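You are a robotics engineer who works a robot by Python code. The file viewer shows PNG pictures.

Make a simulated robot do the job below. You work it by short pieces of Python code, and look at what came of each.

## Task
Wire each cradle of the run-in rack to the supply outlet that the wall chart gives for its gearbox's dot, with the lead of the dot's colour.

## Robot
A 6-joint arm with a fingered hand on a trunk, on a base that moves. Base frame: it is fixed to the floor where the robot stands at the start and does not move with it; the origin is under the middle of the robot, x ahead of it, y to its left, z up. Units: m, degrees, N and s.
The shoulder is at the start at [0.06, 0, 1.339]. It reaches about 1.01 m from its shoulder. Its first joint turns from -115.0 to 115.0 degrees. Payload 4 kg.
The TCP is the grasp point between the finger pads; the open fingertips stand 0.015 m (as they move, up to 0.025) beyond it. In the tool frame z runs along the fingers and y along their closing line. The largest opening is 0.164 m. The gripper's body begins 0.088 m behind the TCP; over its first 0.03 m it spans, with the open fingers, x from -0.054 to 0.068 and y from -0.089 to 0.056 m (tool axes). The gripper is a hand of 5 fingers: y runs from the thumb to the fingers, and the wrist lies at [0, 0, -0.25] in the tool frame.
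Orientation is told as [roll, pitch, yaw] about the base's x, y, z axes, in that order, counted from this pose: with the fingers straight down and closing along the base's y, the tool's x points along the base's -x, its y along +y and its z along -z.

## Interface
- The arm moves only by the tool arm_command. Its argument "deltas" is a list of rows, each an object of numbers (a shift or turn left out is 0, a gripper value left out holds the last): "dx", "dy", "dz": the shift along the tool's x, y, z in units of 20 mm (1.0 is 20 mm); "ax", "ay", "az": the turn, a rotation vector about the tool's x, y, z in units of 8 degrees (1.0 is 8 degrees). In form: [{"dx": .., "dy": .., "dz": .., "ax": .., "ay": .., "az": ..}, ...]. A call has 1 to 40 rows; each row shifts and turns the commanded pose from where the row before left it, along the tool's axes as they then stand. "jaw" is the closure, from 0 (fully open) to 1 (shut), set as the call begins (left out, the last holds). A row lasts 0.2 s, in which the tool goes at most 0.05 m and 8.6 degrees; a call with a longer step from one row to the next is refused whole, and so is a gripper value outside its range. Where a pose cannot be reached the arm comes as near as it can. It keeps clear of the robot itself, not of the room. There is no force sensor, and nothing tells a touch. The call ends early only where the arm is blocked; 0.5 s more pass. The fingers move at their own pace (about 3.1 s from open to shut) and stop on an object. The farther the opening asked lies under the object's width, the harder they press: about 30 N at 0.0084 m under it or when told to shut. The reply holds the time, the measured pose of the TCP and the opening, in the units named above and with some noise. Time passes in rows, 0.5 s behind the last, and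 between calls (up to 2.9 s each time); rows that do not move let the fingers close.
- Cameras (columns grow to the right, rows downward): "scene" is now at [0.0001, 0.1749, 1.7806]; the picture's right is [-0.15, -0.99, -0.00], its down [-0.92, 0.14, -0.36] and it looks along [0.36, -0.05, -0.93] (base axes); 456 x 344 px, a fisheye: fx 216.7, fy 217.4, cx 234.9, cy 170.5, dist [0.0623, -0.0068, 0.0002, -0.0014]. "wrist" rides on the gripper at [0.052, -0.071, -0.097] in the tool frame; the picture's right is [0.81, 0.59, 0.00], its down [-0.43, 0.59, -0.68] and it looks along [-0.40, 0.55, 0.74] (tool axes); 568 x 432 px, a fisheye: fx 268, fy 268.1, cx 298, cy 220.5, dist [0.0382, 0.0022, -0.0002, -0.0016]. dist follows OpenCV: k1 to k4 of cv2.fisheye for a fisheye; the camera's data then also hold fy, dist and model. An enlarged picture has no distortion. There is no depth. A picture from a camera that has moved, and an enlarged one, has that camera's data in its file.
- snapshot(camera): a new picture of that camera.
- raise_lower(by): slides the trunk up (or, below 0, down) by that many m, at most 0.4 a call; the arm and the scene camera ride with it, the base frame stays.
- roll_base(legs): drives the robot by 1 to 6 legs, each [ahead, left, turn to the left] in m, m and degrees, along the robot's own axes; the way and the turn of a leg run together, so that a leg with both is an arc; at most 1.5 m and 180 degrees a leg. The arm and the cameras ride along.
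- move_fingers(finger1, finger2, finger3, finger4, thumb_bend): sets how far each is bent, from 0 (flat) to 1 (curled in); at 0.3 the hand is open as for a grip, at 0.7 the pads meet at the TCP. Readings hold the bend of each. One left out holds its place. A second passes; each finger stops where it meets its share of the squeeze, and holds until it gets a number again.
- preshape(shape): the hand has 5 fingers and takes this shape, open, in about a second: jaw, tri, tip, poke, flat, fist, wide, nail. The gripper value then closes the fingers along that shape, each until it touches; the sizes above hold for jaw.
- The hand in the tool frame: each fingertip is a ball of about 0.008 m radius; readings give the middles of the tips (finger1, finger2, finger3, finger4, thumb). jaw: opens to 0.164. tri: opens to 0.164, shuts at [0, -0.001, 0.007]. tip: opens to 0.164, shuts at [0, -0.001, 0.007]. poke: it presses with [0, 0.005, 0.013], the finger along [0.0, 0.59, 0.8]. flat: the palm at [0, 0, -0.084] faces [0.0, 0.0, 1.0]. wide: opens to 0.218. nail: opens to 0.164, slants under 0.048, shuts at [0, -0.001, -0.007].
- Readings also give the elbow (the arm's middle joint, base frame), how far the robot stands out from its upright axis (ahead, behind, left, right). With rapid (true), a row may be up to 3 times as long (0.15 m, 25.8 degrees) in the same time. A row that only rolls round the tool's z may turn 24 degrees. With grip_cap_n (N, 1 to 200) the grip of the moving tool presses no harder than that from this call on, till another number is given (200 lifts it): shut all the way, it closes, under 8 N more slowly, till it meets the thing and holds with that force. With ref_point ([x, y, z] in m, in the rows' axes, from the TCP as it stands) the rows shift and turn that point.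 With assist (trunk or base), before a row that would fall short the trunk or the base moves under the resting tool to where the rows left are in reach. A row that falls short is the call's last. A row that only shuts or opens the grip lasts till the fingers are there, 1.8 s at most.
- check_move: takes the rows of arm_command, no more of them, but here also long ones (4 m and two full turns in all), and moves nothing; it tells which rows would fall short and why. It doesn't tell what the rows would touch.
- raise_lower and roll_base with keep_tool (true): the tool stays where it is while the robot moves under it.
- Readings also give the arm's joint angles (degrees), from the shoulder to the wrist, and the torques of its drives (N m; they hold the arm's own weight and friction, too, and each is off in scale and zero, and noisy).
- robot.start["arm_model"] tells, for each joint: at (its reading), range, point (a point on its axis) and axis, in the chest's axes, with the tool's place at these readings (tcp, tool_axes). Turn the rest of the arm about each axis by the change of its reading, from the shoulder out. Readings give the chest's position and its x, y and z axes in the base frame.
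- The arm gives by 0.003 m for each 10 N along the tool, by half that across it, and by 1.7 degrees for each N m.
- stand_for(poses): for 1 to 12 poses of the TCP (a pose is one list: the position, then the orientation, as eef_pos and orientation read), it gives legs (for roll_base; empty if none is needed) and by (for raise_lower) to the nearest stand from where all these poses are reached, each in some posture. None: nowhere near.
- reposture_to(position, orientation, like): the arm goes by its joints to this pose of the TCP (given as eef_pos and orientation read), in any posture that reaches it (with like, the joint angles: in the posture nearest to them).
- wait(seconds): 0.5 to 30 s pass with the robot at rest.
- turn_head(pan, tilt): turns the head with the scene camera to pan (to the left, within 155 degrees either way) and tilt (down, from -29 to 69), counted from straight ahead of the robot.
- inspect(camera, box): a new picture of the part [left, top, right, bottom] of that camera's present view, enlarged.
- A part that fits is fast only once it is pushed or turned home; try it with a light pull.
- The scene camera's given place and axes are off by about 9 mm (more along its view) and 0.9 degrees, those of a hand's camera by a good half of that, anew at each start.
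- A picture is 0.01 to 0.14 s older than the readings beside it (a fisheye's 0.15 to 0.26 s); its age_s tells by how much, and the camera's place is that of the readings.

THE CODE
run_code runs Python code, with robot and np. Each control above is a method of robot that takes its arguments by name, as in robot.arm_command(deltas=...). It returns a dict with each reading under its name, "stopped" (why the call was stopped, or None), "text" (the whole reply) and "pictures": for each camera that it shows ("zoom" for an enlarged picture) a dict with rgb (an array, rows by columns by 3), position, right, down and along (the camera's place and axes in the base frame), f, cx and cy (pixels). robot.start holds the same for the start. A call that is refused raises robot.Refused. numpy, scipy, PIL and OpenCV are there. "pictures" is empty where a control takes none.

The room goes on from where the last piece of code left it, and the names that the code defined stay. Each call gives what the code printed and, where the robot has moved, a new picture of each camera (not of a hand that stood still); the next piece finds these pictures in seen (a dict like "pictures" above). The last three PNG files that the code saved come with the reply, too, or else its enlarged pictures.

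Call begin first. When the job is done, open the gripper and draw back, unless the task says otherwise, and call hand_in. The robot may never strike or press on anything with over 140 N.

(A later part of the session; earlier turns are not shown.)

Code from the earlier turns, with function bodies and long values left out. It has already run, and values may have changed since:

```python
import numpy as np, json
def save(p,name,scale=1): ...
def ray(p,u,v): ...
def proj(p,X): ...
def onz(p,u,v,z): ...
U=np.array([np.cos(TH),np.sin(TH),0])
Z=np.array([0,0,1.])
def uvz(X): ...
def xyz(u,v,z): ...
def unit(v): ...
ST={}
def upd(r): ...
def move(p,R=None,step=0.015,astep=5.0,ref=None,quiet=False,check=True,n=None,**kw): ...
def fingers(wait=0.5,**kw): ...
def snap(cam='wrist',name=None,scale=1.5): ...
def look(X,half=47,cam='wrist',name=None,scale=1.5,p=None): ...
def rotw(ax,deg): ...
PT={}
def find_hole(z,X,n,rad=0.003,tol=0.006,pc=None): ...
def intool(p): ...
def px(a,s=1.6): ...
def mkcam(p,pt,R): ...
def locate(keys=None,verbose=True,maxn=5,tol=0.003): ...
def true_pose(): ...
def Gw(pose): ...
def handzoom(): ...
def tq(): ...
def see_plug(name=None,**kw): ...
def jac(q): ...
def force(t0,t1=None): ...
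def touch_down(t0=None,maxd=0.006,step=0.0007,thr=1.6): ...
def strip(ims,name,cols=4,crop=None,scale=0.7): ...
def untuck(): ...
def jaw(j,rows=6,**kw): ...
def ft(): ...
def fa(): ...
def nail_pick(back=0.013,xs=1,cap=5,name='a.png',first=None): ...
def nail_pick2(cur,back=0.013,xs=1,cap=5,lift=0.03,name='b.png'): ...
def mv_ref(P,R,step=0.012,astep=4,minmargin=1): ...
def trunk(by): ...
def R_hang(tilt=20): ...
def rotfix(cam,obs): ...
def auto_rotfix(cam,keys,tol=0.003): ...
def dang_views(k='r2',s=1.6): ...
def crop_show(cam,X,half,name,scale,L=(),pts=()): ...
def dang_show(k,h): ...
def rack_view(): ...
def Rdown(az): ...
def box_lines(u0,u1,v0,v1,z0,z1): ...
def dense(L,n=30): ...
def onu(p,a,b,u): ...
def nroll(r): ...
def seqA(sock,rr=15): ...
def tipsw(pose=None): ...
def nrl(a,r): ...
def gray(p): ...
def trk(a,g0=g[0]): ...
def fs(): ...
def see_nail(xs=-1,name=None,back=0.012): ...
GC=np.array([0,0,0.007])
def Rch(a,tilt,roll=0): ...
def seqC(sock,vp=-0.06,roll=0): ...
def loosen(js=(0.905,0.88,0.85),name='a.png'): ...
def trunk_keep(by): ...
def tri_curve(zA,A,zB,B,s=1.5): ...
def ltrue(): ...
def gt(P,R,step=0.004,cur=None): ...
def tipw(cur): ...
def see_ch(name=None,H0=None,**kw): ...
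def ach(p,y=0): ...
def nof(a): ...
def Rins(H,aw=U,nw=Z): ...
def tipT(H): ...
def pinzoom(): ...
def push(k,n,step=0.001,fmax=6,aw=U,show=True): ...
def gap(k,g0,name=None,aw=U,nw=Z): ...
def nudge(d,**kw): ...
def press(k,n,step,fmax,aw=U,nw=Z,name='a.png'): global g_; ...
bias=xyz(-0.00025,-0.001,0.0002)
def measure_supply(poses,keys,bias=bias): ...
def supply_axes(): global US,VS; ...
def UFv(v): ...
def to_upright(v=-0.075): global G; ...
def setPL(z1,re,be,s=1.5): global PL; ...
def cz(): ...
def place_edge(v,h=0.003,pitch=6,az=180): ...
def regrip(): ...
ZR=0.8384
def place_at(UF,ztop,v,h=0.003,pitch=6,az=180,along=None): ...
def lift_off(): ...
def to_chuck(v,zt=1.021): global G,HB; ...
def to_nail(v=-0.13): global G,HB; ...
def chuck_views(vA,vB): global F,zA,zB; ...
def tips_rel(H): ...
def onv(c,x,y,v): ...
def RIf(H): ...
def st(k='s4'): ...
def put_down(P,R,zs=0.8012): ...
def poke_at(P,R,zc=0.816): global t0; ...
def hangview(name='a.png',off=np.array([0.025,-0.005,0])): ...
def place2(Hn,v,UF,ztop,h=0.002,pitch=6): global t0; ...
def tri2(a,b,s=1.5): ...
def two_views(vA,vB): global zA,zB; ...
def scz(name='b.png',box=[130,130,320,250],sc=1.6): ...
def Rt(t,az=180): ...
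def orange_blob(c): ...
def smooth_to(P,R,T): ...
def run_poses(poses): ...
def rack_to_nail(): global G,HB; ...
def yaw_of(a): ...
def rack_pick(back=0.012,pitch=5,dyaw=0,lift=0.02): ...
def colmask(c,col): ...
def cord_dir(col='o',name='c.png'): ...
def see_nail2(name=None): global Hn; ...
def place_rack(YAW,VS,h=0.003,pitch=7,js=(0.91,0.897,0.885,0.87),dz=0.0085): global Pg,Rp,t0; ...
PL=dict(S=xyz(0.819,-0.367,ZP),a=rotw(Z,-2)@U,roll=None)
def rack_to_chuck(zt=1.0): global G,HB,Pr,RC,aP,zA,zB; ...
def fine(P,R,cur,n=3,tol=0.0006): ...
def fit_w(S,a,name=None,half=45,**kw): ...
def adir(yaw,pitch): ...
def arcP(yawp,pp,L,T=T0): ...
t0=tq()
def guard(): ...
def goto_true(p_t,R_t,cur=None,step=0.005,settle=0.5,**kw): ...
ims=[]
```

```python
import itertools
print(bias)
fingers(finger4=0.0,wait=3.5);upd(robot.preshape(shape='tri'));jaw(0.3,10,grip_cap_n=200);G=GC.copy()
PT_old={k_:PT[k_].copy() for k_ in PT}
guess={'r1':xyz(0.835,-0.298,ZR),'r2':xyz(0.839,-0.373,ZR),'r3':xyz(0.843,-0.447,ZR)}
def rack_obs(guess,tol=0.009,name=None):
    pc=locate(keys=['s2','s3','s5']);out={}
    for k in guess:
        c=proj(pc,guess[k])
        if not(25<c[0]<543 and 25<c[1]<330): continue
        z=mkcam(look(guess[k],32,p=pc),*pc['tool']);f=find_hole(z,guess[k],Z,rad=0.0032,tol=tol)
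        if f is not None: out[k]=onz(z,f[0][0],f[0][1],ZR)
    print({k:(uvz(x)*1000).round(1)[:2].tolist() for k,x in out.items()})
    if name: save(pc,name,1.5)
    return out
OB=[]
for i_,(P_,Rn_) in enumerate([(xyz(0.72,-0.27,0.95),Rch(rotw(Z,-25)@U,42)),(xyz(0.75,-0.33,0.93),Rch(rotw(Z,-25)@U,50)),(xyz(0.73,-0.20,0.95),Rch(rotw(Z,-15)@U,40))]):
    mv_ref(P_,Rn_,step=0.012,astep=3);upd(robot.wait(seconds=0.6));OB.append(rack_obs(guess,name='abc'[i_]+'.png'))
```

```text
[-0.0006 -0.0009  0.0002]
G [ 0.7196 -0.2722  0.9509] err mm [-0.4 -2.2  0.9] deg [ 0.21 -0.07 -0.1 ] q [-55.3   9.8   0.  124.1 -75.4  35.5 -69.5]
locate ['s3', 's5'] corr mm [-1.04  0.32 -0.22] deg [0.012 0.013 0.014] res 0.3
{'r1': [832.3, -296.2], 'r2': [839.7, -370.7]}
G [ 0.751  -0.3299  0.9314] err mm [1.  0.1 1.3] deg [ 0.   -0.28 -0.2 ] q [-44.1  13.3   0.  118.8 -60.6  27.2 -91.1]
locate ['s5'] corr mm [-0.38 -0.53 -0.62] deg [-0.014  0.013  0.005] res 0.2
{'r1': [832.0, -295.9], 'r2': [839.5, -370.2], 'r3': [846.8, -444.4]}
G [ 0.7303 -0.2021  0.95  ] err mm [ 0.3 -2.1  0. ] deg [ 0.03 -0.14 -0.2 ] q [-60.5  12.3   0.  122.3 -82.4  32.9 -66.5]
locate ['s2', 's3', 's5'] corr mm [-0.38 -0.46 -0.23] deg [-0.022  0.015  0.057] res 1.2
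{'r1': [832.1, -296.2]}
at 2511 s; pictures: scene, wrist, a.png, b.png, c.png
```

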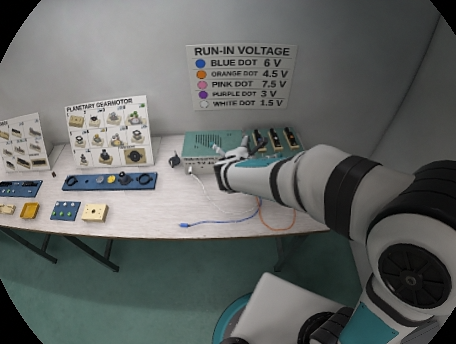

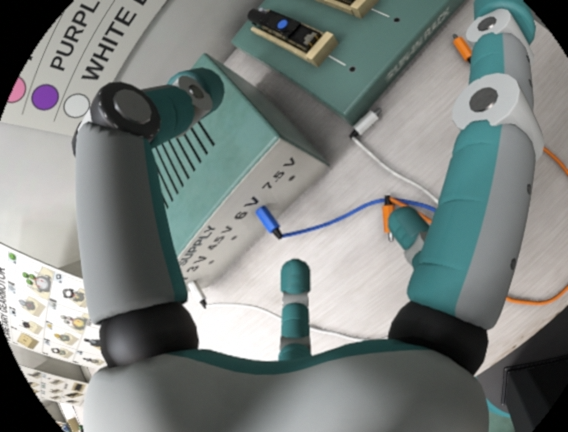

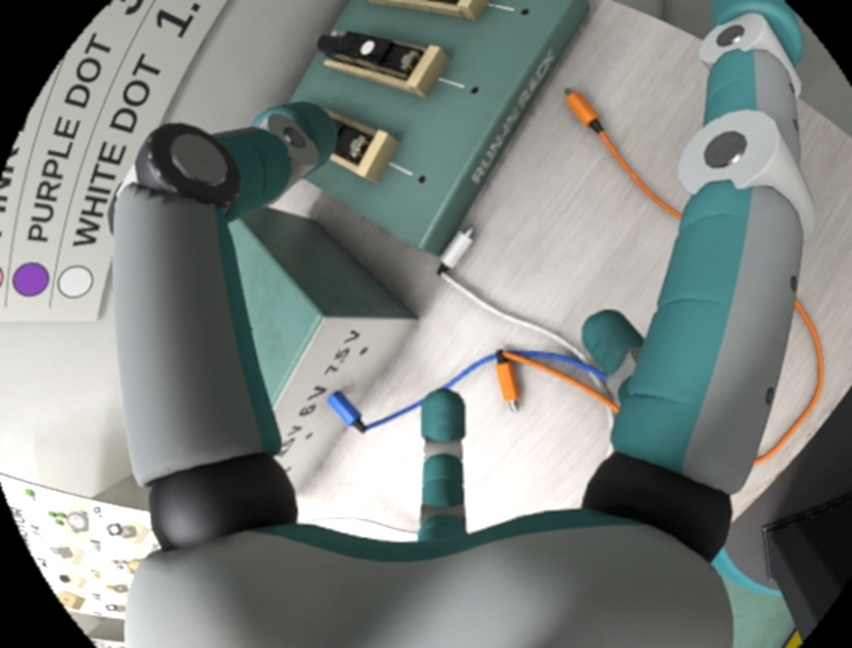

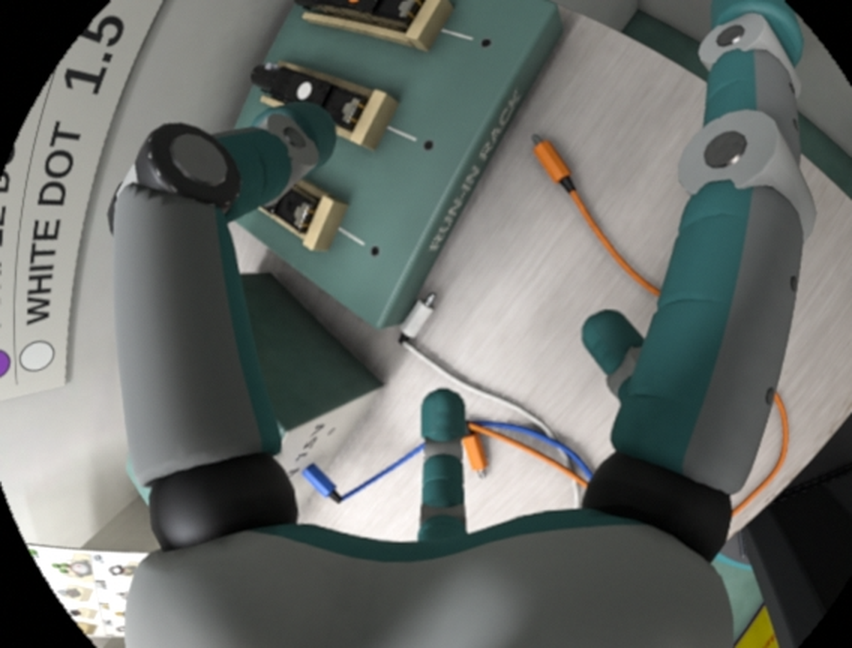

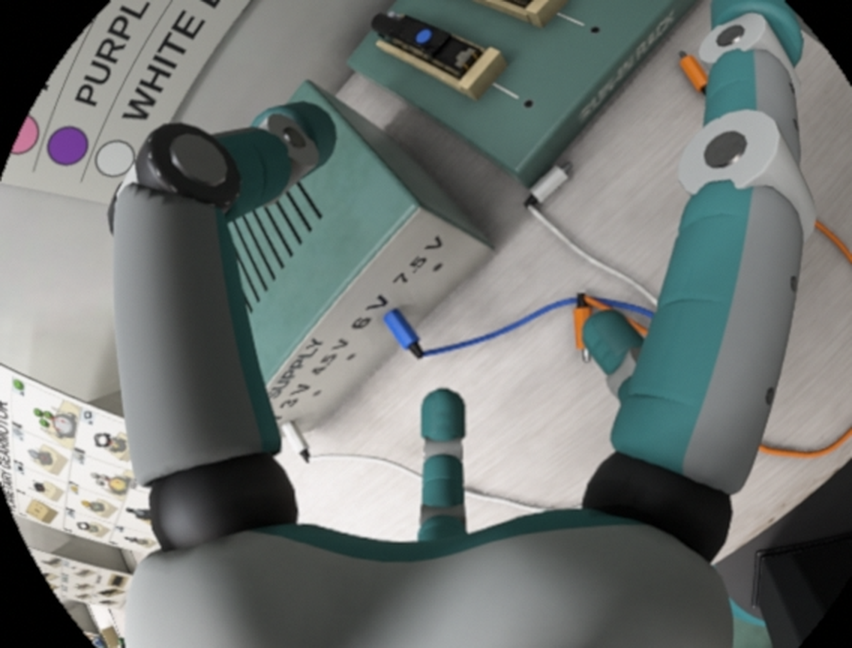

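```python
PT['r1']=xyz(0.8321,-0.2961,ZR);PT['r2']=xyz(0.8396,-0.3704,ZR);PT['r3']=xyz(0.8470,-0.4447,ZR)
UK=rotw(Z,5.72)@U;VK=np.cross(Z,UK)
mv_ref(xyz(0.72,-0.33,0.96),Rch(rotw(Z,-25)@U,55),step=0.012,astep=3)
trunk_keep(1.12-ST['cp'][2])
mv_ref(xyz(0.73,-0.36,0.93),Rdown(172),step=0.012,astep=4)
fingers(finger1=0.0,finger2=0.5,finger3=0.5,thumb_bend=0.5,finger4=1.0,wait=4)
print(fa(),ST['r']['bend'])
ims=[]
for b_ in (0.58,0.60,0.62,0.64,0.66,0.68,0.70):
    fingers(finger2=b_,finger3=b_,thumb_bend=b_,wait=0.5);print(b_,ft(),ST['r']['bend'])
    if b_ in (0.62,0.66,0.70): ims.append(snap())
fingers(finger2=0.6,finger3=0.6,thumb_bend=0.6,wait=0.5)
strip(ims,'a.png',cols=3,scale=1.0)
pc=locate();save(pc,'b.png',1.5)
```

```text
G [ 0.7192 -0.3303  0.9609] err mm [-0.8 -0.3  0.9] deg [0.07 0.07 0.  ] q [ -43.5    6.9    0.   119.5  -41.9   31.5 -110.3]
trunk 1.12 [array([ 0.3, -0.7, -0.9]), array([-0.1,  0.2, -0.1])] [-43.5  15.8   0.  122.8 -59.9  23.8 -90. ] [ 0.2964 -0.3347  1.4483]
G [ 0.7305 -0.3596  0.9302] err mm [0.5 0.4 0.2] deg [-0.23 -0.44  0.4 ] q [-31.1  31.    0.   96.3   0.   52.2 -82. ]
[[112, -36, -11], [29, 40, 7], [-29, 40, 7], [20, 6, -47], [0, -49, 6]] [0.0, 0.5, 0.5, 1.0, 0.5]
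0.58 [[20.1, 26.8, 7.1], [-19.4, 28.2, 6.7], [-0.1, -34.3, 7.3]] [0.0, 0.57, 0.57, 1.0, 0.57]
0.6 [[16.1, 23.0, 7.2], [-17.0, 24.6, 5.9], [0.1, -28.9, 6.4]] [0.0, 0.6, 0.6, 1.0, 0.6]
0.62 [[14.7, 19.6, 6.8], [-14.0, 20.0, 5.6], [-0.8, -24.9, 6.0]] [0.0, 0.62, 0.62, 1.0, 0.61]
0.64 [[12.5, 16.4, 7.1], [-12.8, 17.2, 6.1], [-0.2, -20.5, 7.5]] [0.0, 0.64, 0.64, 1.0, 0.64]
0.66 [[9.7, 12.9, 6.7], [-10.3, 13.0, 5.7], [-0.1, -15.9, 7.0]] [0.0, 0.66, 0.66, 1.0, 0.66]
0.68 [[7.6, 10.3, 7.0], [-8.0, 9.9, 7.4], [0.3, -12.3, 7.1]] [0.0, 0.68, 0.68, 1.0, 0.68]
0.7 [[7.1, 6.7, 8.2], [-7.0, 6.7, 7.3], [-0.4, -7.9, 6.8]] [0.0, 0.69, 0.69, 1.0, 0.7]
locate ['r1', 'r2'] corr mm [-1.21  0.09 -0.27] deg [0.013 0.016 0.005] res 0.4
at 2536 s; pictures: scene, wrist, a.png, b.png
```

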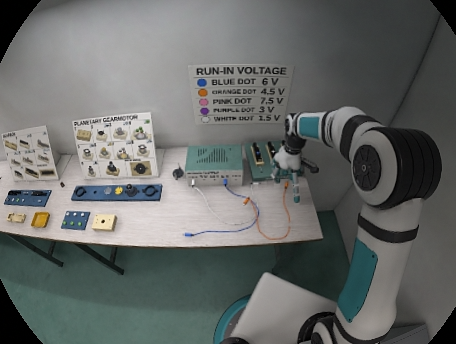

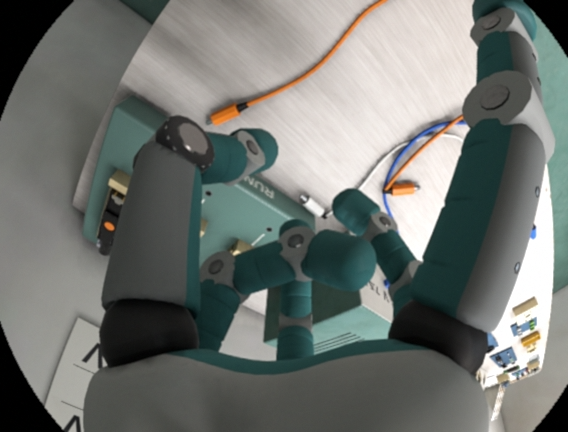

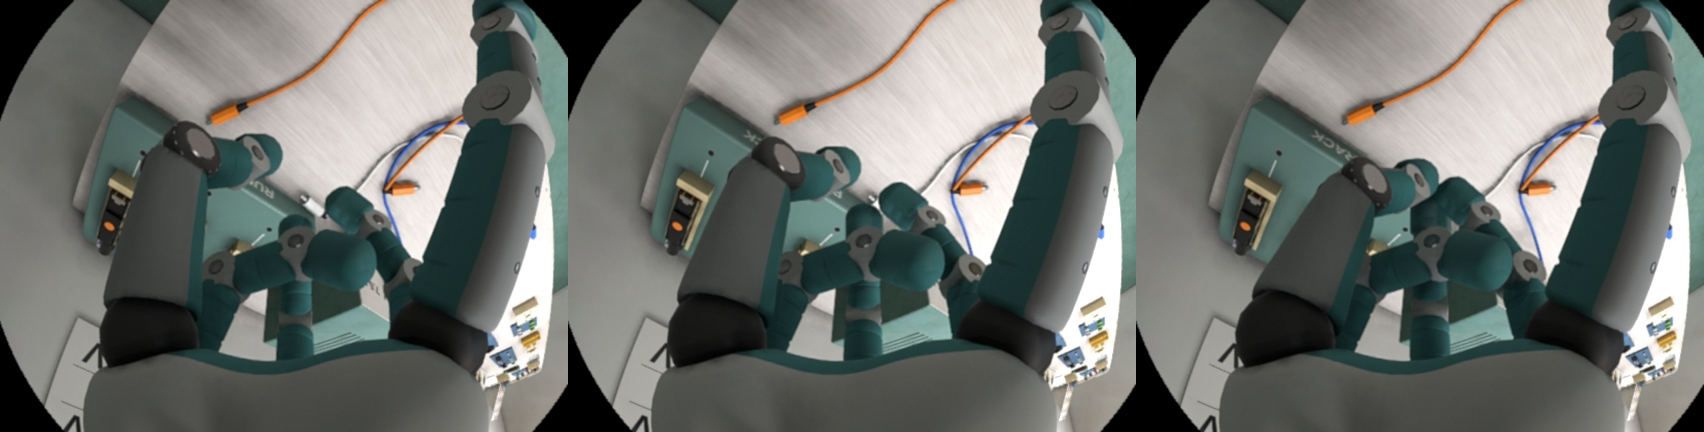

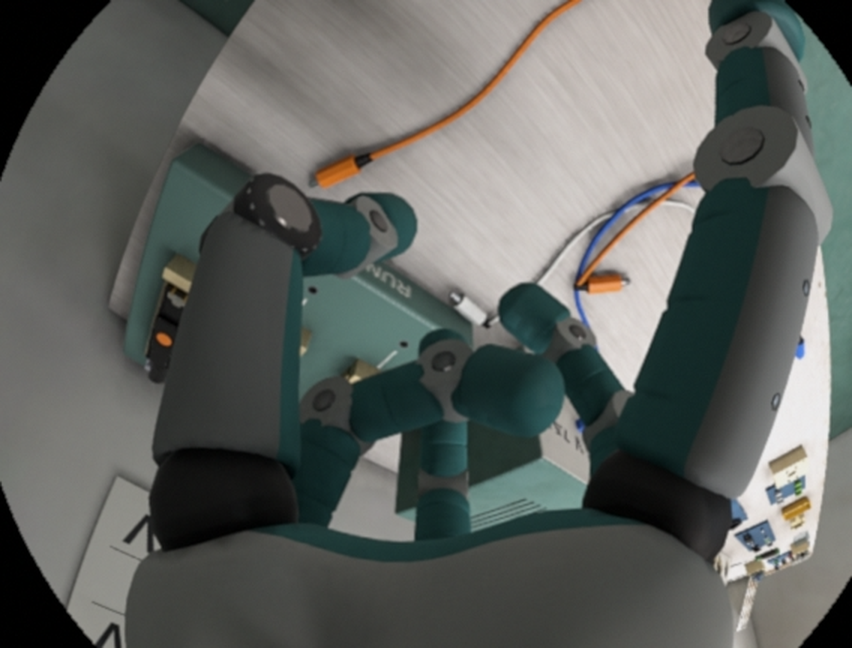

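```python
ZP=0.8072
def setcap(c): upd(robot.arm_command(deltas=[{'dx':0}],grip_cap_n=c))
setcap(5);print(ST['r']['bend'])
S_=onz(pc,*px((317,180),1.5),ZP);B_=onz(pc,*px((372,157),1.5),ZP);print(uvz(S_),uvz(B_),np.linalg.norm(S_-B_))
PL.update(S=S_,a=unit(S_-B_),roll=None);print(yaw_of(PL['a']))
G=GC.copy();HB=[235,130,355,250]
def Rside(a,pitch): return Rt(pitch,180+yaw_of(a))
mv_ref(PL['S']-0.021*PL['a']+0.04*Z,Rside(PL['a'],3),step=0.012);upd(robot.wait(seconds=0.5))
cur=see_plug('a.png',rng_px=60,sig=(.005,.0007,.005),rots=(-9,-6,-3,0,3,6,9))
```

```text
[0.0, 0.6, 0.6, 1.0, 0.6]
[ 0.7919 -0.4121  0.8072] [ 0.7567 -0.3965  0.8072] 0.03852918841430614
-23.915779783910004
G [ 0.7715 -0.4045  0.8493] err mm [-1.2 -0.9  2.1] deg [ 0.15 -0.28  0.03] q [-27.5  42.7   0.   89.9  -1.1  44.3 -68.8]
plug [ 0.7906 -0.4114  0.8072] [ 0.9232 -0.3844  0.0052] score 48.6 80 [-1.05 -0.8  -0.47] [ 0.3 -1.3]
at 2540 s; pictures: scene, wrist, a.png
```

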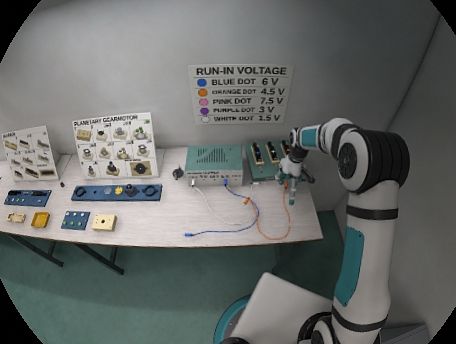

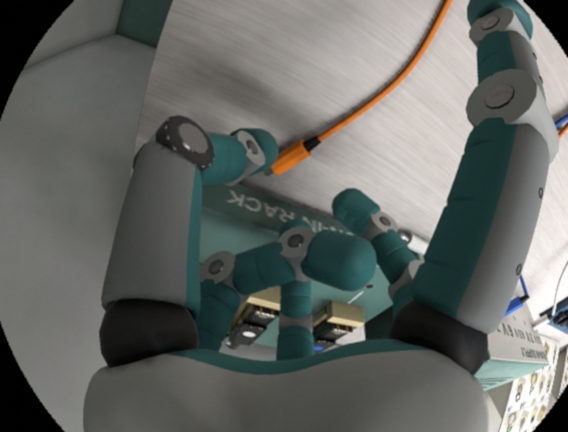

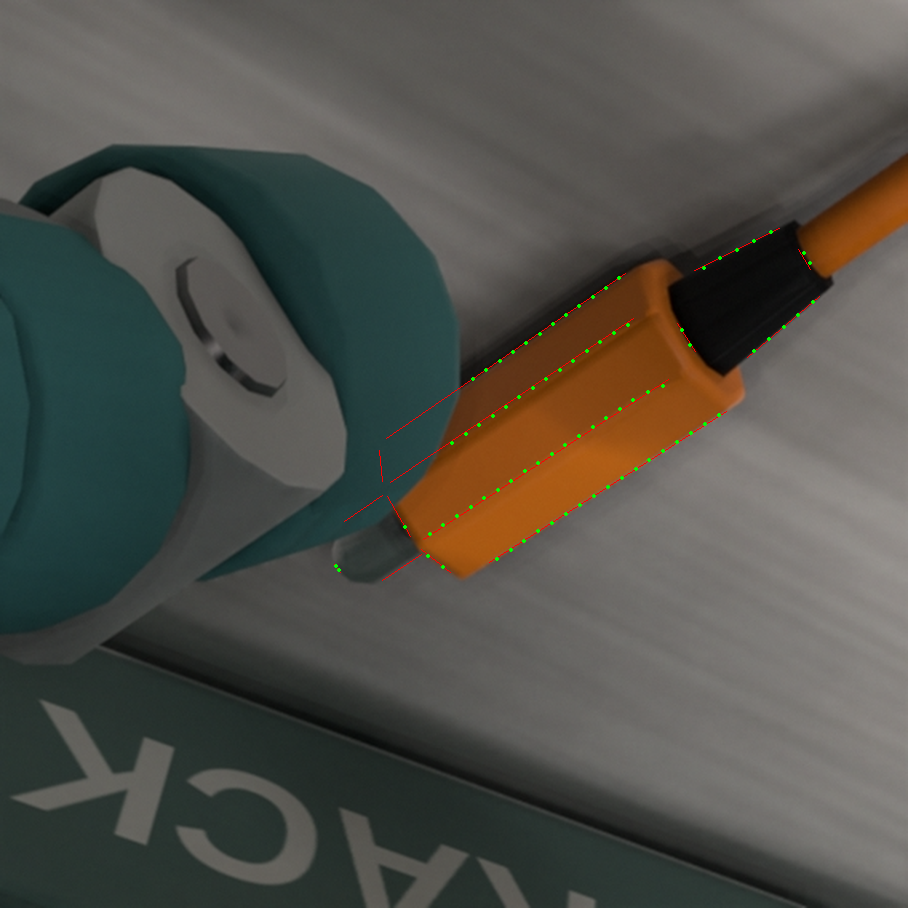

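```python
def side_pick(cur,back=0.021,pitch=3,cap=5,cap2=12,lift=0.03,name='a.png'):
    global t0
    R=Rside(PL['a'],pitch)
    goto_true(PL['S']-back*PL['a']+0.018*Z-R@G,R,cur,step=0.006,quiet=True,ref=G)
    fingers(finger2=0.625,finger3=0.625,thumb_bend=0.625,wait=0.5)
    cur=see_plug();R=Rside(PL['a'],pitch)
    goto_true(PL['S']-back*PL['a']+0.0055*Z-R@G,R,cur,step=0.004,ref=G)
    t0=tq();touch_down(t0,maxd=0.007,step=0.001,thr=1.5);ims=[handzoom()]
    setcap(cap);fingers(finger2=0.72,finger3=0.72,thumb_bend=0.72,wait=1.0);print(ft(),ST['r']['bend'],force(t0).round(1));ims.append(handzoom())
    move(ST['cp_']+0.012*Z,step=0.004,quiet=True);ims.append(handzoom());print(ft())
    setcap(cap2);fingers(finger2=0.72,finger3=0.72,thumb_bend=0.72,wait=1.0)
    move(ST['cp_']+(lift-0.012)*Z,step=0.006,quiet=True);print(ft(),ST['r']['bend']);ims.append(handzoom());strip(ims,name)
side_pick(cur,cap2=8,lift=0.02)
```

```text
plug [ 0.7909 -0.4097  0.8072] [ 0.9264 -0.3764 -0.0013] score 58.0 101 [-0.25 -0.21 -1.78] [-0.1 -0.5]
G [ 0.7714 -0.4024  0.814 ] err mm [-0.4  0.8  3.2] deg [ 0.17 -0.76  0.1 ] q [-27.3  46.3   0.   89.8  -0.7  40.5 -71.4]
1.0 cmd z 0.8098 [ 0.7716 -0.4033  0.812 ] [-0.8 -0.5  0.8] [-0.47  0.14 -0.22]
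2.0 cmd z 0.8088 [ 0.771  -0.4032  0.81  ] [ 0.2 -0.4 -0.2] [-0.04  0.05  0.06]
3.0 cmd z 0.8078 [ 0.771  -0.4031  0.81  ] [ 0.8 -0.3 -0.8] [-0.2   0.03  0.19]
4.0 cmd z 0.8068 [ 0.7715 -0.4035  0.8095] [ 0.5 -0.8  0.3] [-0.55  0.11  0.1 ]
5.0 cmd z 0.8058 [ 0.7723 -0.404   0.81  ] [-0.2  1.2  3.8] [ 1.56 -0.13 -0.04]
[[13.9, 18.7, 6.4], [-6.8, 11.6, 1.7], [0.2, -15.2, 6.0]] [0.09, 0.63, 0.7, 1.0, 0.66] [ 1.1 -0.2  1.6]
[[13.4, 18.8, 5.6], [-8.2, 10.8, 2.0], [0.2, -15.2, 6.0]]
[[7.5, 8.1, 7.2], [-4.8, 4.7, 5.0], [0.1, -7.6, 5.8]] [0.09, 0.68, 0.71, 1.0, 0.7]
at 2555 s; pictures: scene, wrist, a.png
```

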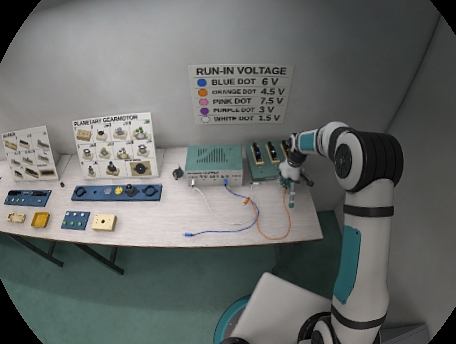

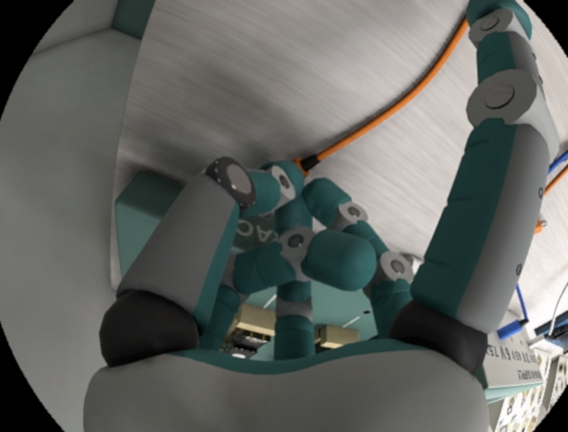

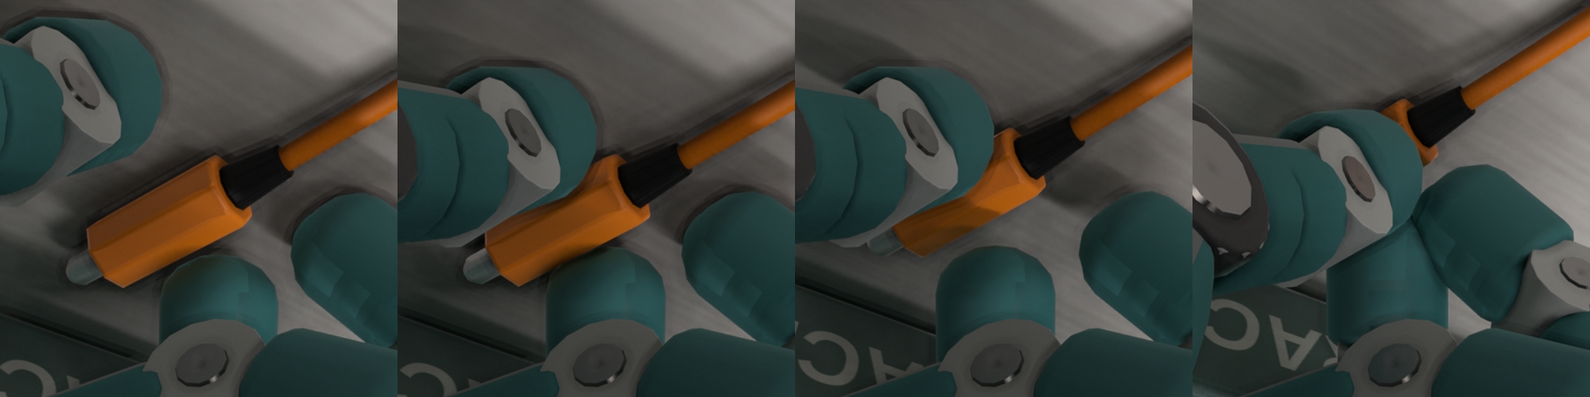

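```python
fingers(finger1=0.0,finger2=0.625,finger3=0.625,thumb_bend=0.625,wait=1.0);print(fa())
cur=see_plug();R=Rside(PL['a'],2)
goto_true(PL['S']-0.021*PL['a']+0.006*Z-R@G,R,cur,step=0.004,ref=G)
t0=tq()
for i_ in range(6):
    z_=np.mean([Gw(true_pose())[2] for _ in range(2)])
    if z_<0.8103: break
    nudge(-min(0.001,z_-0.8098)*Z)
print(z_,force(t0).round(1));ims=[handzoom()]
setcap(8)
for b2,b3,bt in ((0.655,0.647,0.662),(0.667,0.657,0.672),(0.675,0.665,0.68)):
    fingers(finger2=b2,finger3=b3,thumb_bend=bt,wait=0.5);print(ft(),ST['r']['bend'],force(t0).round(1));ims.append(handzoom())
move(ST['cp_']+0.010*Z,step=0.003,quiet=True);ims.append(handzoom());print(ft());strip(ims,'a.png',cols=3,scale=0.9)
```

```text
[[111, -35, -10], [15, 19, 7], [-12, 18, 6], [20, 6, -47], [0, -25, 6]]
plug [ 0.7909 -0.4104  0.8072] [ 0.9341 -0.3571  0.0022] score 53.0 94 [ 0.35 -0.1   0.59] [ 0.1 -1.2]
G [ 0.7693 -0.4031  0.8139] err mm [-2.   0.1  2. ] deg [-0.19 -0.65  0.1 ] q [-27.5  46.8   0.   88.8  -1.1  42.2 -71.7]
0.8105506076543412 [-1.1 -0.6  1.8]
[[10.6, 14.7, 6.5], [-9.2, 12.1, 3.4], [0.3, -16.7, 5.3]] [0.09, 0.65, 0.69, 1.0, 0.65] [ 0.1 -0.4  1.4]
[[9.6, 13.6, 7.4], [-8.1, 9.8, -0.8], [0.1, -13.9, 5.7]] [0.09, 0.66, 0.71, 1.0, 0.66] [0.  0.1 1.2]
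[[8.4, 12.6, 5.9], [-8.1, 12.7, 1.7], [-0.5, -9.4, 4.9]] [0.09, 0.67, 0.7, 1.0, 0.68] [-0.2 -1.   2.4]
[[7.6, 11.3, 7.3], [-9.3, 17.3, 2.0], [-0.4, -8.8, 4.2]]
at 2570 s; pictures: scene, wrist, a.png
```

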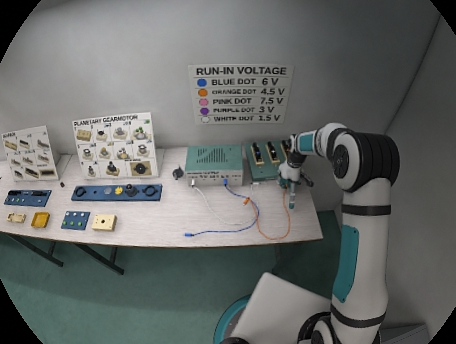

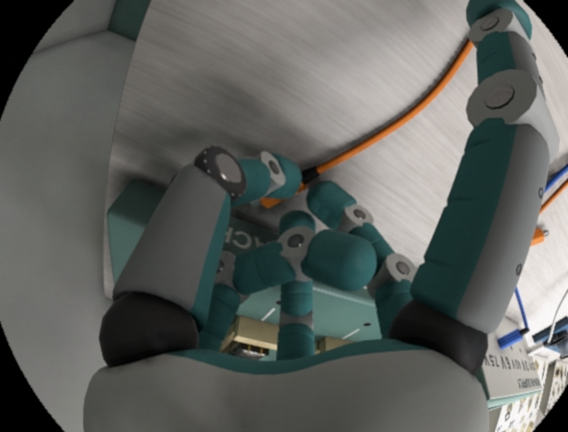

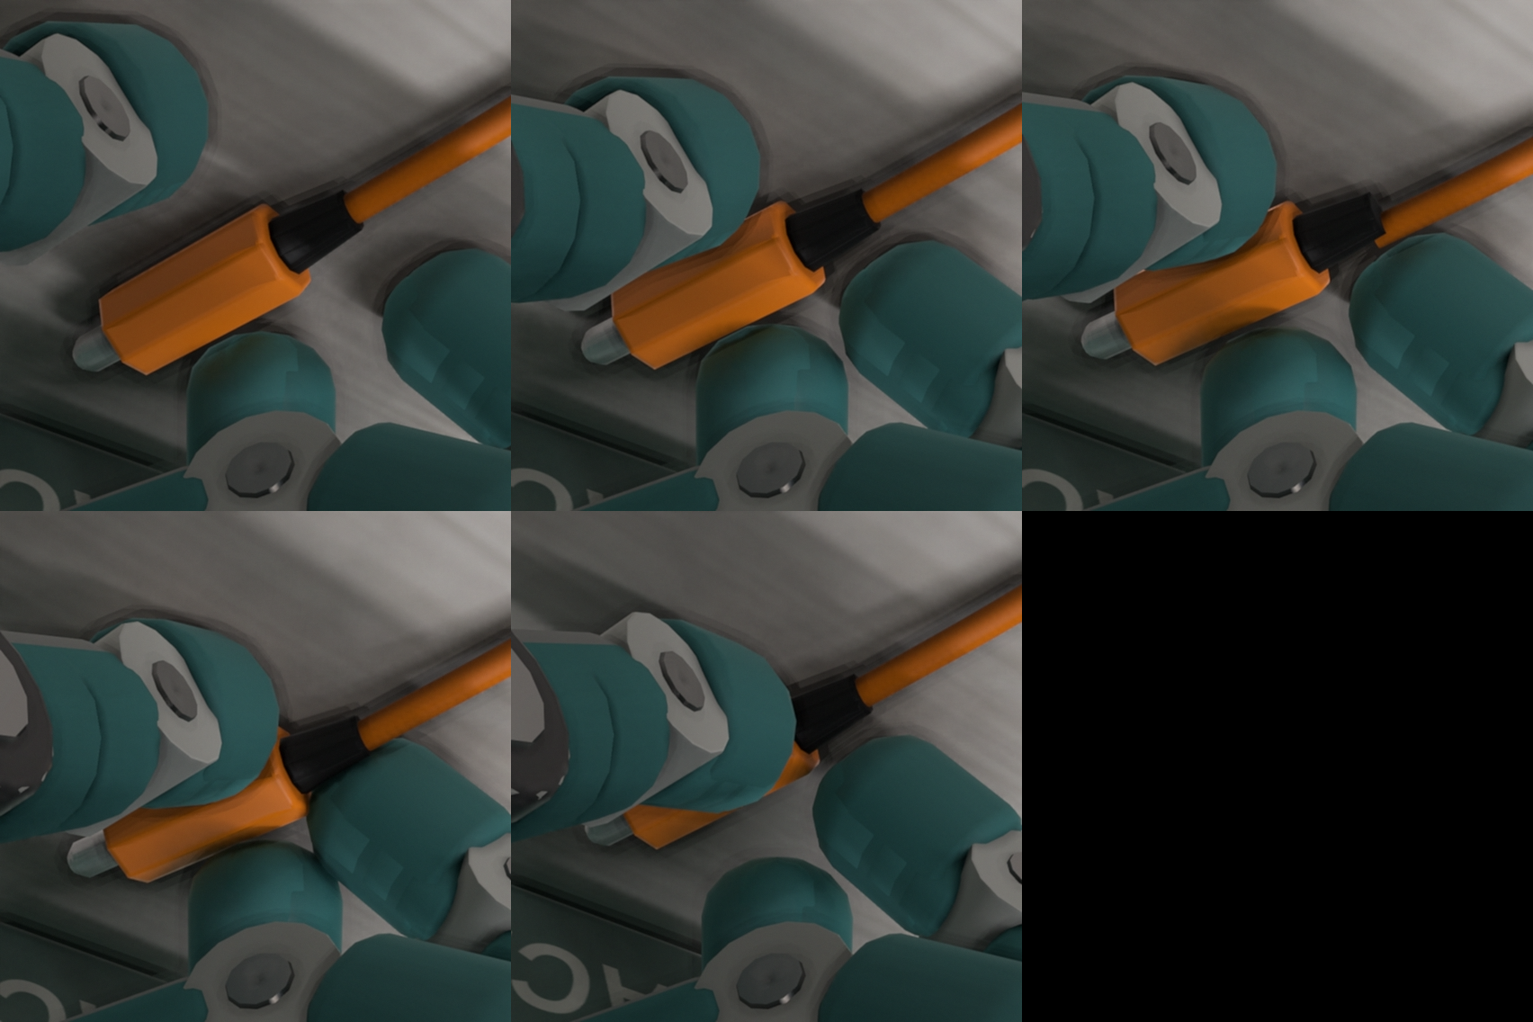

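```python
setcap(200);fingers(finger1=0.0,finger2=0.6,finger3=0.6,thumb_bend=0.6,wait=1.0);fingers(finger2=0.625,finger3=0.625,thumb_bend=0.625,wait=0.5);print(fa(),ST['r']['bend'])
cur=see_plug();R=Rside(PL['a'],1)
goto_true(PL['S']-0.019*PL['a']+0.006*Z-R@G,R,cur,step=0.004,ref=G)
t0=tq()
for i_ in range(6):
    z_=np.mean([Gw(true_pose())[2] for _ in range(2)])
    if z_<0.8100: break
    nudge(-min(0.001,z_-0.8094)*Z)
print(z_,force(t0).round(1));ims=[handzoom()]
for b2,b3,bt in ((0.648,0.645,0.66),(0.665,0.66,0.675),(0.672,0.667,0.682)):
    fingers(finger2=b2,finger3=b3,thumb_bend=bt,wait=0.5);print(ft(),ST['r']['bend'],force(t0).round(1));ims.append(handzoom())
move(ST['cp_']+0.010*Z,step=0.003,quiet=True);ims.append(handzoom());print(ft());strip(ims,'a.png',cols=3,scale=0.9)
```

```text
[[112, -37, -10], [15, 20, 6], [-17, 17, 2], [20, 6, -47], [0, -25, 7]] [0.0, 0.62, 0.64, 1.0, 0.62]
plug [ 0.7925 -0.4129  0.8072] [ 0.9178 -0.3968 -0.0109] score 38.9 105 [1.9  0.72 2.18] [-0.6  2.5]
G [ 0.7733 -0.4029  0.8182] err mm [-5.6  1.6  8. ] deg [-0.09 -1.94  1.08] q [-27.1  47.3   0.   87.2   0.1  43.4 -71.1]
time_s: 2576.3
eef_pos: [0.5931, -0.6389, 0.8252]
orientation: [0.7, -2.0, -42.4]
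opening: 0.0987
shape: fingers
bend: [0.0, 0.62, 0.69, 1.0, 0.62]
fingertips: [[0.112, -0.0366, -0.0095], [0.0146, 0.0198, 0.0055], [-0.0089, 0.0159, -0.002], [0.0199, 0.0065, -0.0472], [-0.0003, -0.0248, 0.0072]]
joint angles: [-27.1, 47.3, 0.0, 87.2, 0.1, 43.4, -71.1]
joint torques: [2.69, -18.93, 0.46, -11.06, -0.15, -4.4, 0.47]
elbow: [0.2958, -0.511, 1.3304]
joints allow a turn about the tool's z of: [240.0, -100.0]
trunk travel left (down, up): [-0.65, 0.34]
robot x, y, heading: [-0.0022, -0.3512, -50.4]
stands out: [0.658, 0.326, 0.344, 0.308]
chest position: [-0.0056, -0.3498, 1.1188]
chest axes: [[0.6361, -0.7716, 0.0017], [0.7716, 0.6361, -0.0004], [-0.0007, 0.0015, 1.0]]
head pan, tilt: [28.1, 50.0]
Traceback (most recent call last):
  File "code305", line 3, in <module>
    goto_true(PL['S']-0.019*PL['a']+0.006*Z-R@G,R,cur,step=0.004,ref=G)
    ~~~~~~~~~^^^^^^^^^^^^^^^^^^^^^^^^^^^^^^^^^^^^^^^^^^^^^^^^^^^^^^^^^^
  File "code290", line 18, in goto_true
    dR=R_t@R.T;move(ST['cp_']+(p_t-pt),dR@ST['cR_'],step=step,**kw)
               ~~~~^^^^^^^^^^^^^^^^^^^^^^^^^^^^^^^^^^^^^^^^^^^^^^^^
  File "code12", line 25, in move
    if np.linalg.norm(e)>8 or np.linalg.norm(ea)>3: print(r['text']);raise RuntimeError('fell short')
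                                                                     ^^^^^^^^^^^^^^^^^^^^^^^^^^^^^^^^
RuntimeError: fell short
at 2576 s; pictures: scene, wrist, 4759_zoom.png
```

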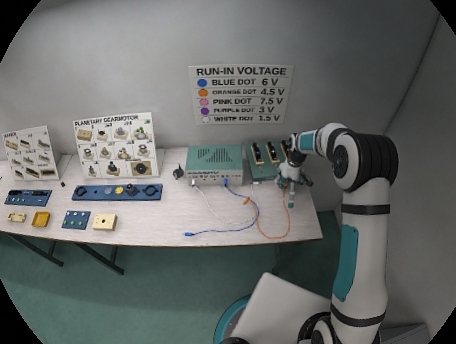

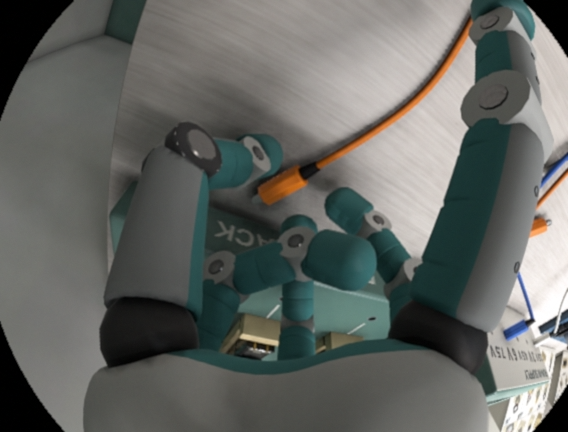

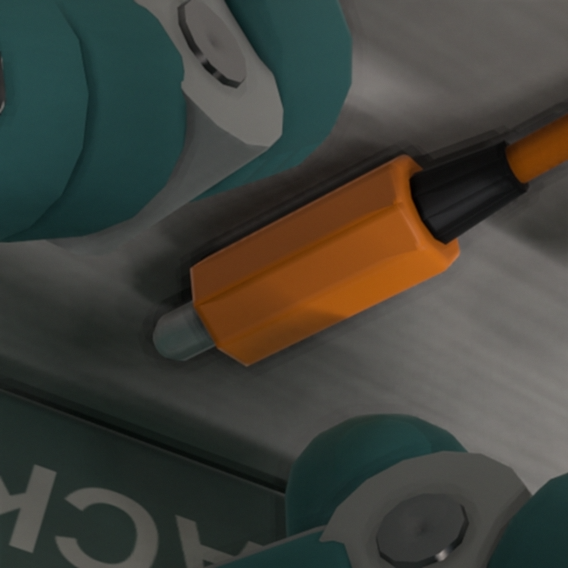

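```python
move(ST['cp_']+0.03*Z-0.008*U,step=0.01);upd(robot.wait(seconds=0.7));print(fa(),ST['r']['bend'])
mv_ref(xyz(0.745,-0.385,0.90),Rt(8,170),step=0.012);upd(robot.wait(seconds=0.5))
fingers(finger2=0.5,finger3=0.5,thumb_bend=0.7,wait=1.0)
o_=rack_obs({k_:PT[k_] for k_ in ('r1','r2','r3')},tol=0.006,name='a.png')
print({k_:(uvz(o_[k_]-PT[k_])*1000).round(1) for k_ in o_})
```

```text
G [ 0.7716 -0.4043  0.8408] err mm [0.8 0.3 0.6] deg [-0.07 -0.45  0.05] q [-27.3  44.7   0.   87.6  -0.8  46.9 -69.3]
[[112, -37, -10], [15, 20, 6], [-16, 21, 5], [20, 6, -47], [0, -25, 7]] [0.0, 0.62, 0.62, 1.0, 0.62]
G [ 0.7449 -0.3836  0.9012] err mm [-0.1  1.4  1.2] deg [-0.23 -0.21  0.09] q [-29.2  31.4   0.  101.   -1.7  39.3 -80.6]
locate ['s5'] corr mm [-0.78 -0.12 -0.81] deg [-0.018  0.017  0.02 ] res 0.2
{'r3': [846.9, -444.6]}
{'r3': array([-0.1,  0.1,  0. ])}
at 2583 s; pictures: scene, wrist, a.png
```

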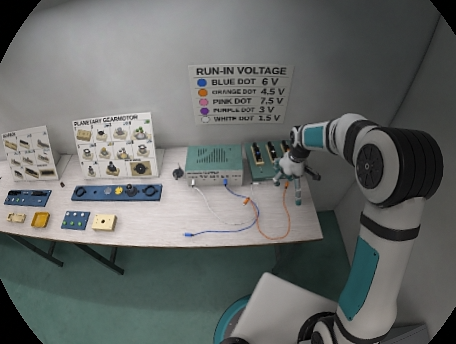

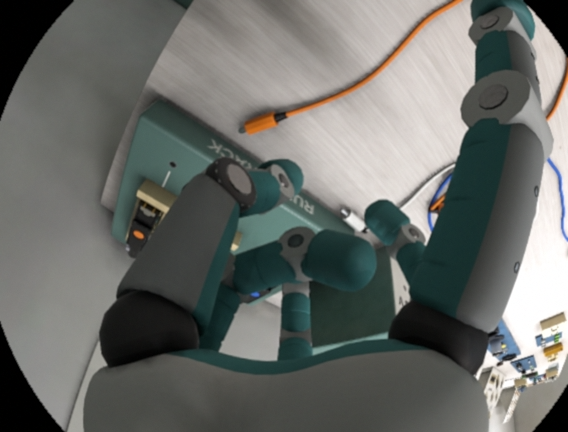

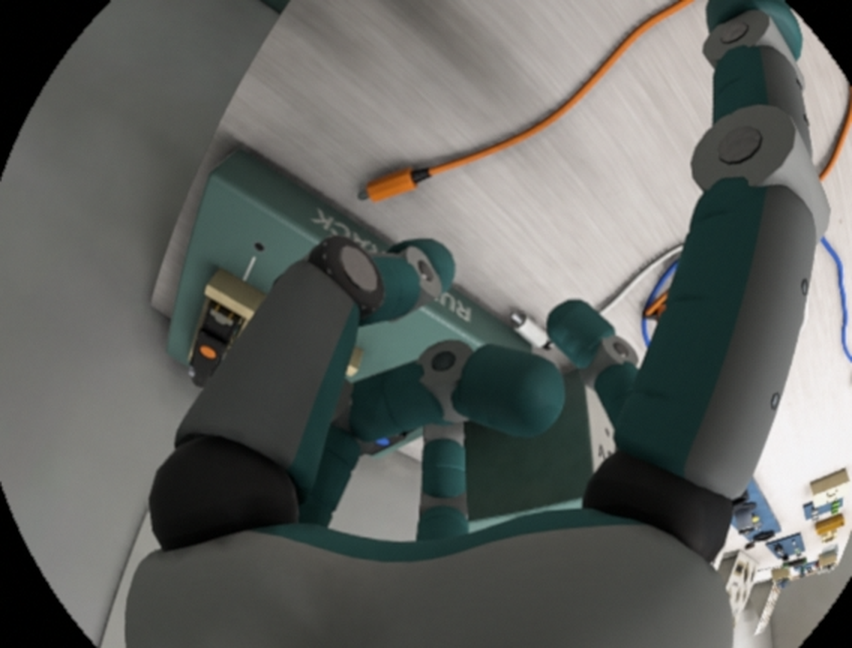

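```python
fingers(finger2=0.66,finger3=0.66,thumb_bend=0.66,wait=1.0);print(fa())
zz=intool(robot.inspect(camera='wrist',box=[250,130,450,330])['pictures']['zoom']);save(zz,'a.png',1.6)
save(robot.inspect(camera='scene',box=[270,145,330,205])['pictures']['zoom'],'b.png',2)
```

```text
[[112, -37, -10], [10, 14, 7], [-11, 12, 6], [20, 6, -47], [0, -16, 8]]
at 2585 s; pictures: scene, wrist, a.png, b.png
```

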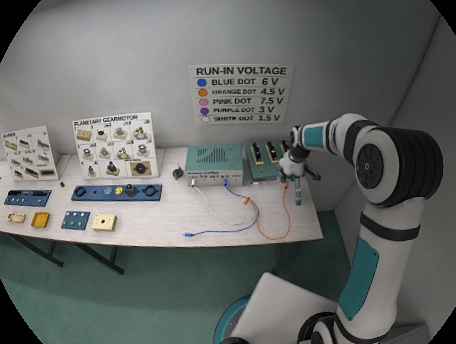

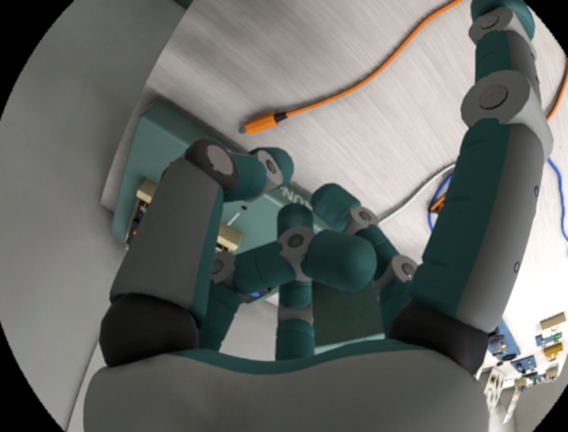

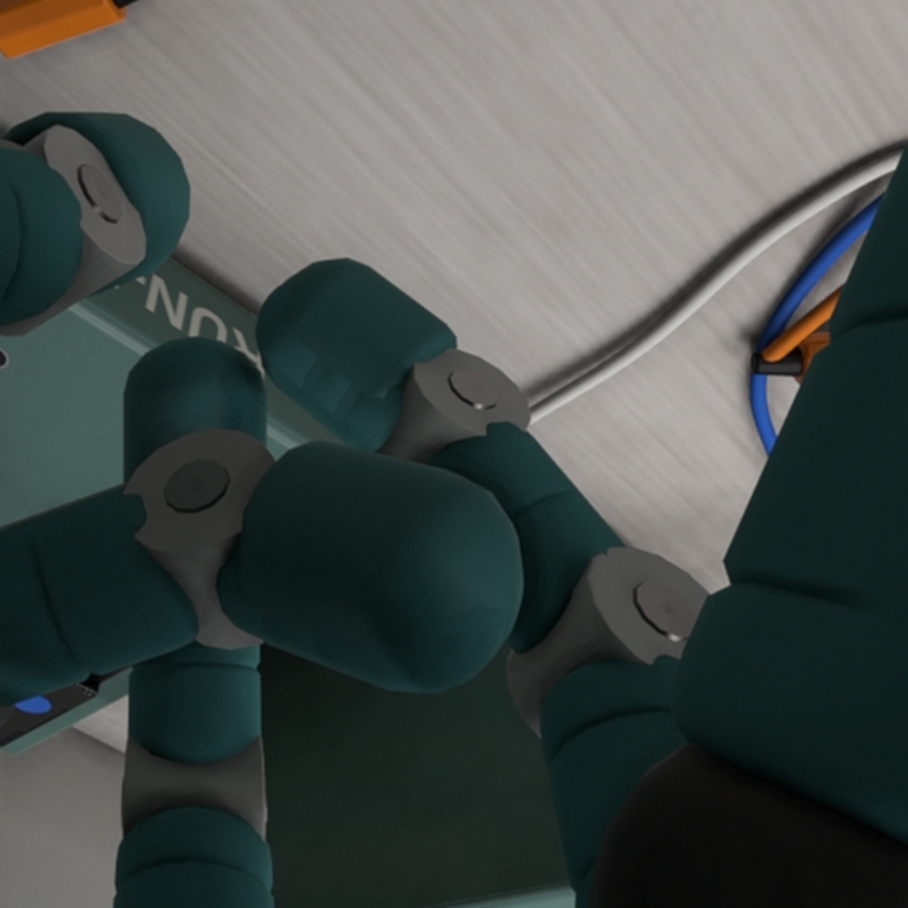

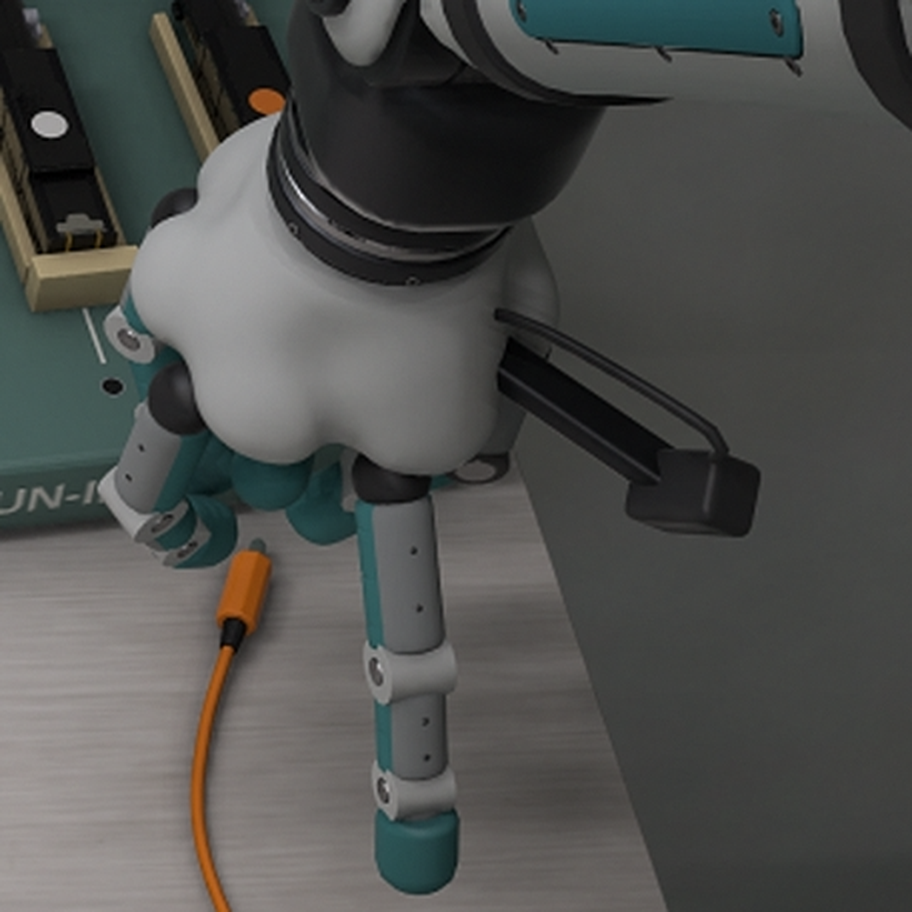

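```python
er=np.array([np.cos(np.radians(54)),np.sin(np.radians(54)),0]);el=np.array([np.sin(np.radians(54)),-np.cos(np.radians(54)),0])
for nm_,pp_,hw in (('DIP',(473,388),0.0085),('PIP',(663,608),0.0095)):
    o_,d_=ray(zz,*px(pp_,1.6))
    for h_ in (hw-0.001,hw,hw+0.001):
        X_=o_+d_*(h_-o_@el)/(d_@el);print(nm_,h_,'r %.1f z %.1f'%(X_@er*1000,X_[2]*1000))
o_,d_=ray(zz,*px((98,190),1.6));X_=o_+d_*(0.0085-o_[0])/d_[0];print('thumb DIP',X_)
pw=intool(snap());o_,d_=ray(pw,219,161);X_=o_+d_*(0.010-o_[0])/d_[0];print('thumb PIP',X_)
```

```text
DIP 0.007500000000000001 r 33.4 z -7.0
DIP 0.0085 r 32.6 z -8.3
DIP 0.009500000000000001 r 31.8 z -9.7
PIP 0.0085 r 48.6 z -37.3
PIP 0.0095 r 47.5 z -38.3
PIP 0.010499999999999999 r 46.5 z -39.2
thumb DIP [ 0.0085 -0.0281 -0.0124]
thumb PIP [ 0.01   -0.0495 -0.0397]
at 2585 s; pictures: none, as the robot has not moved
```

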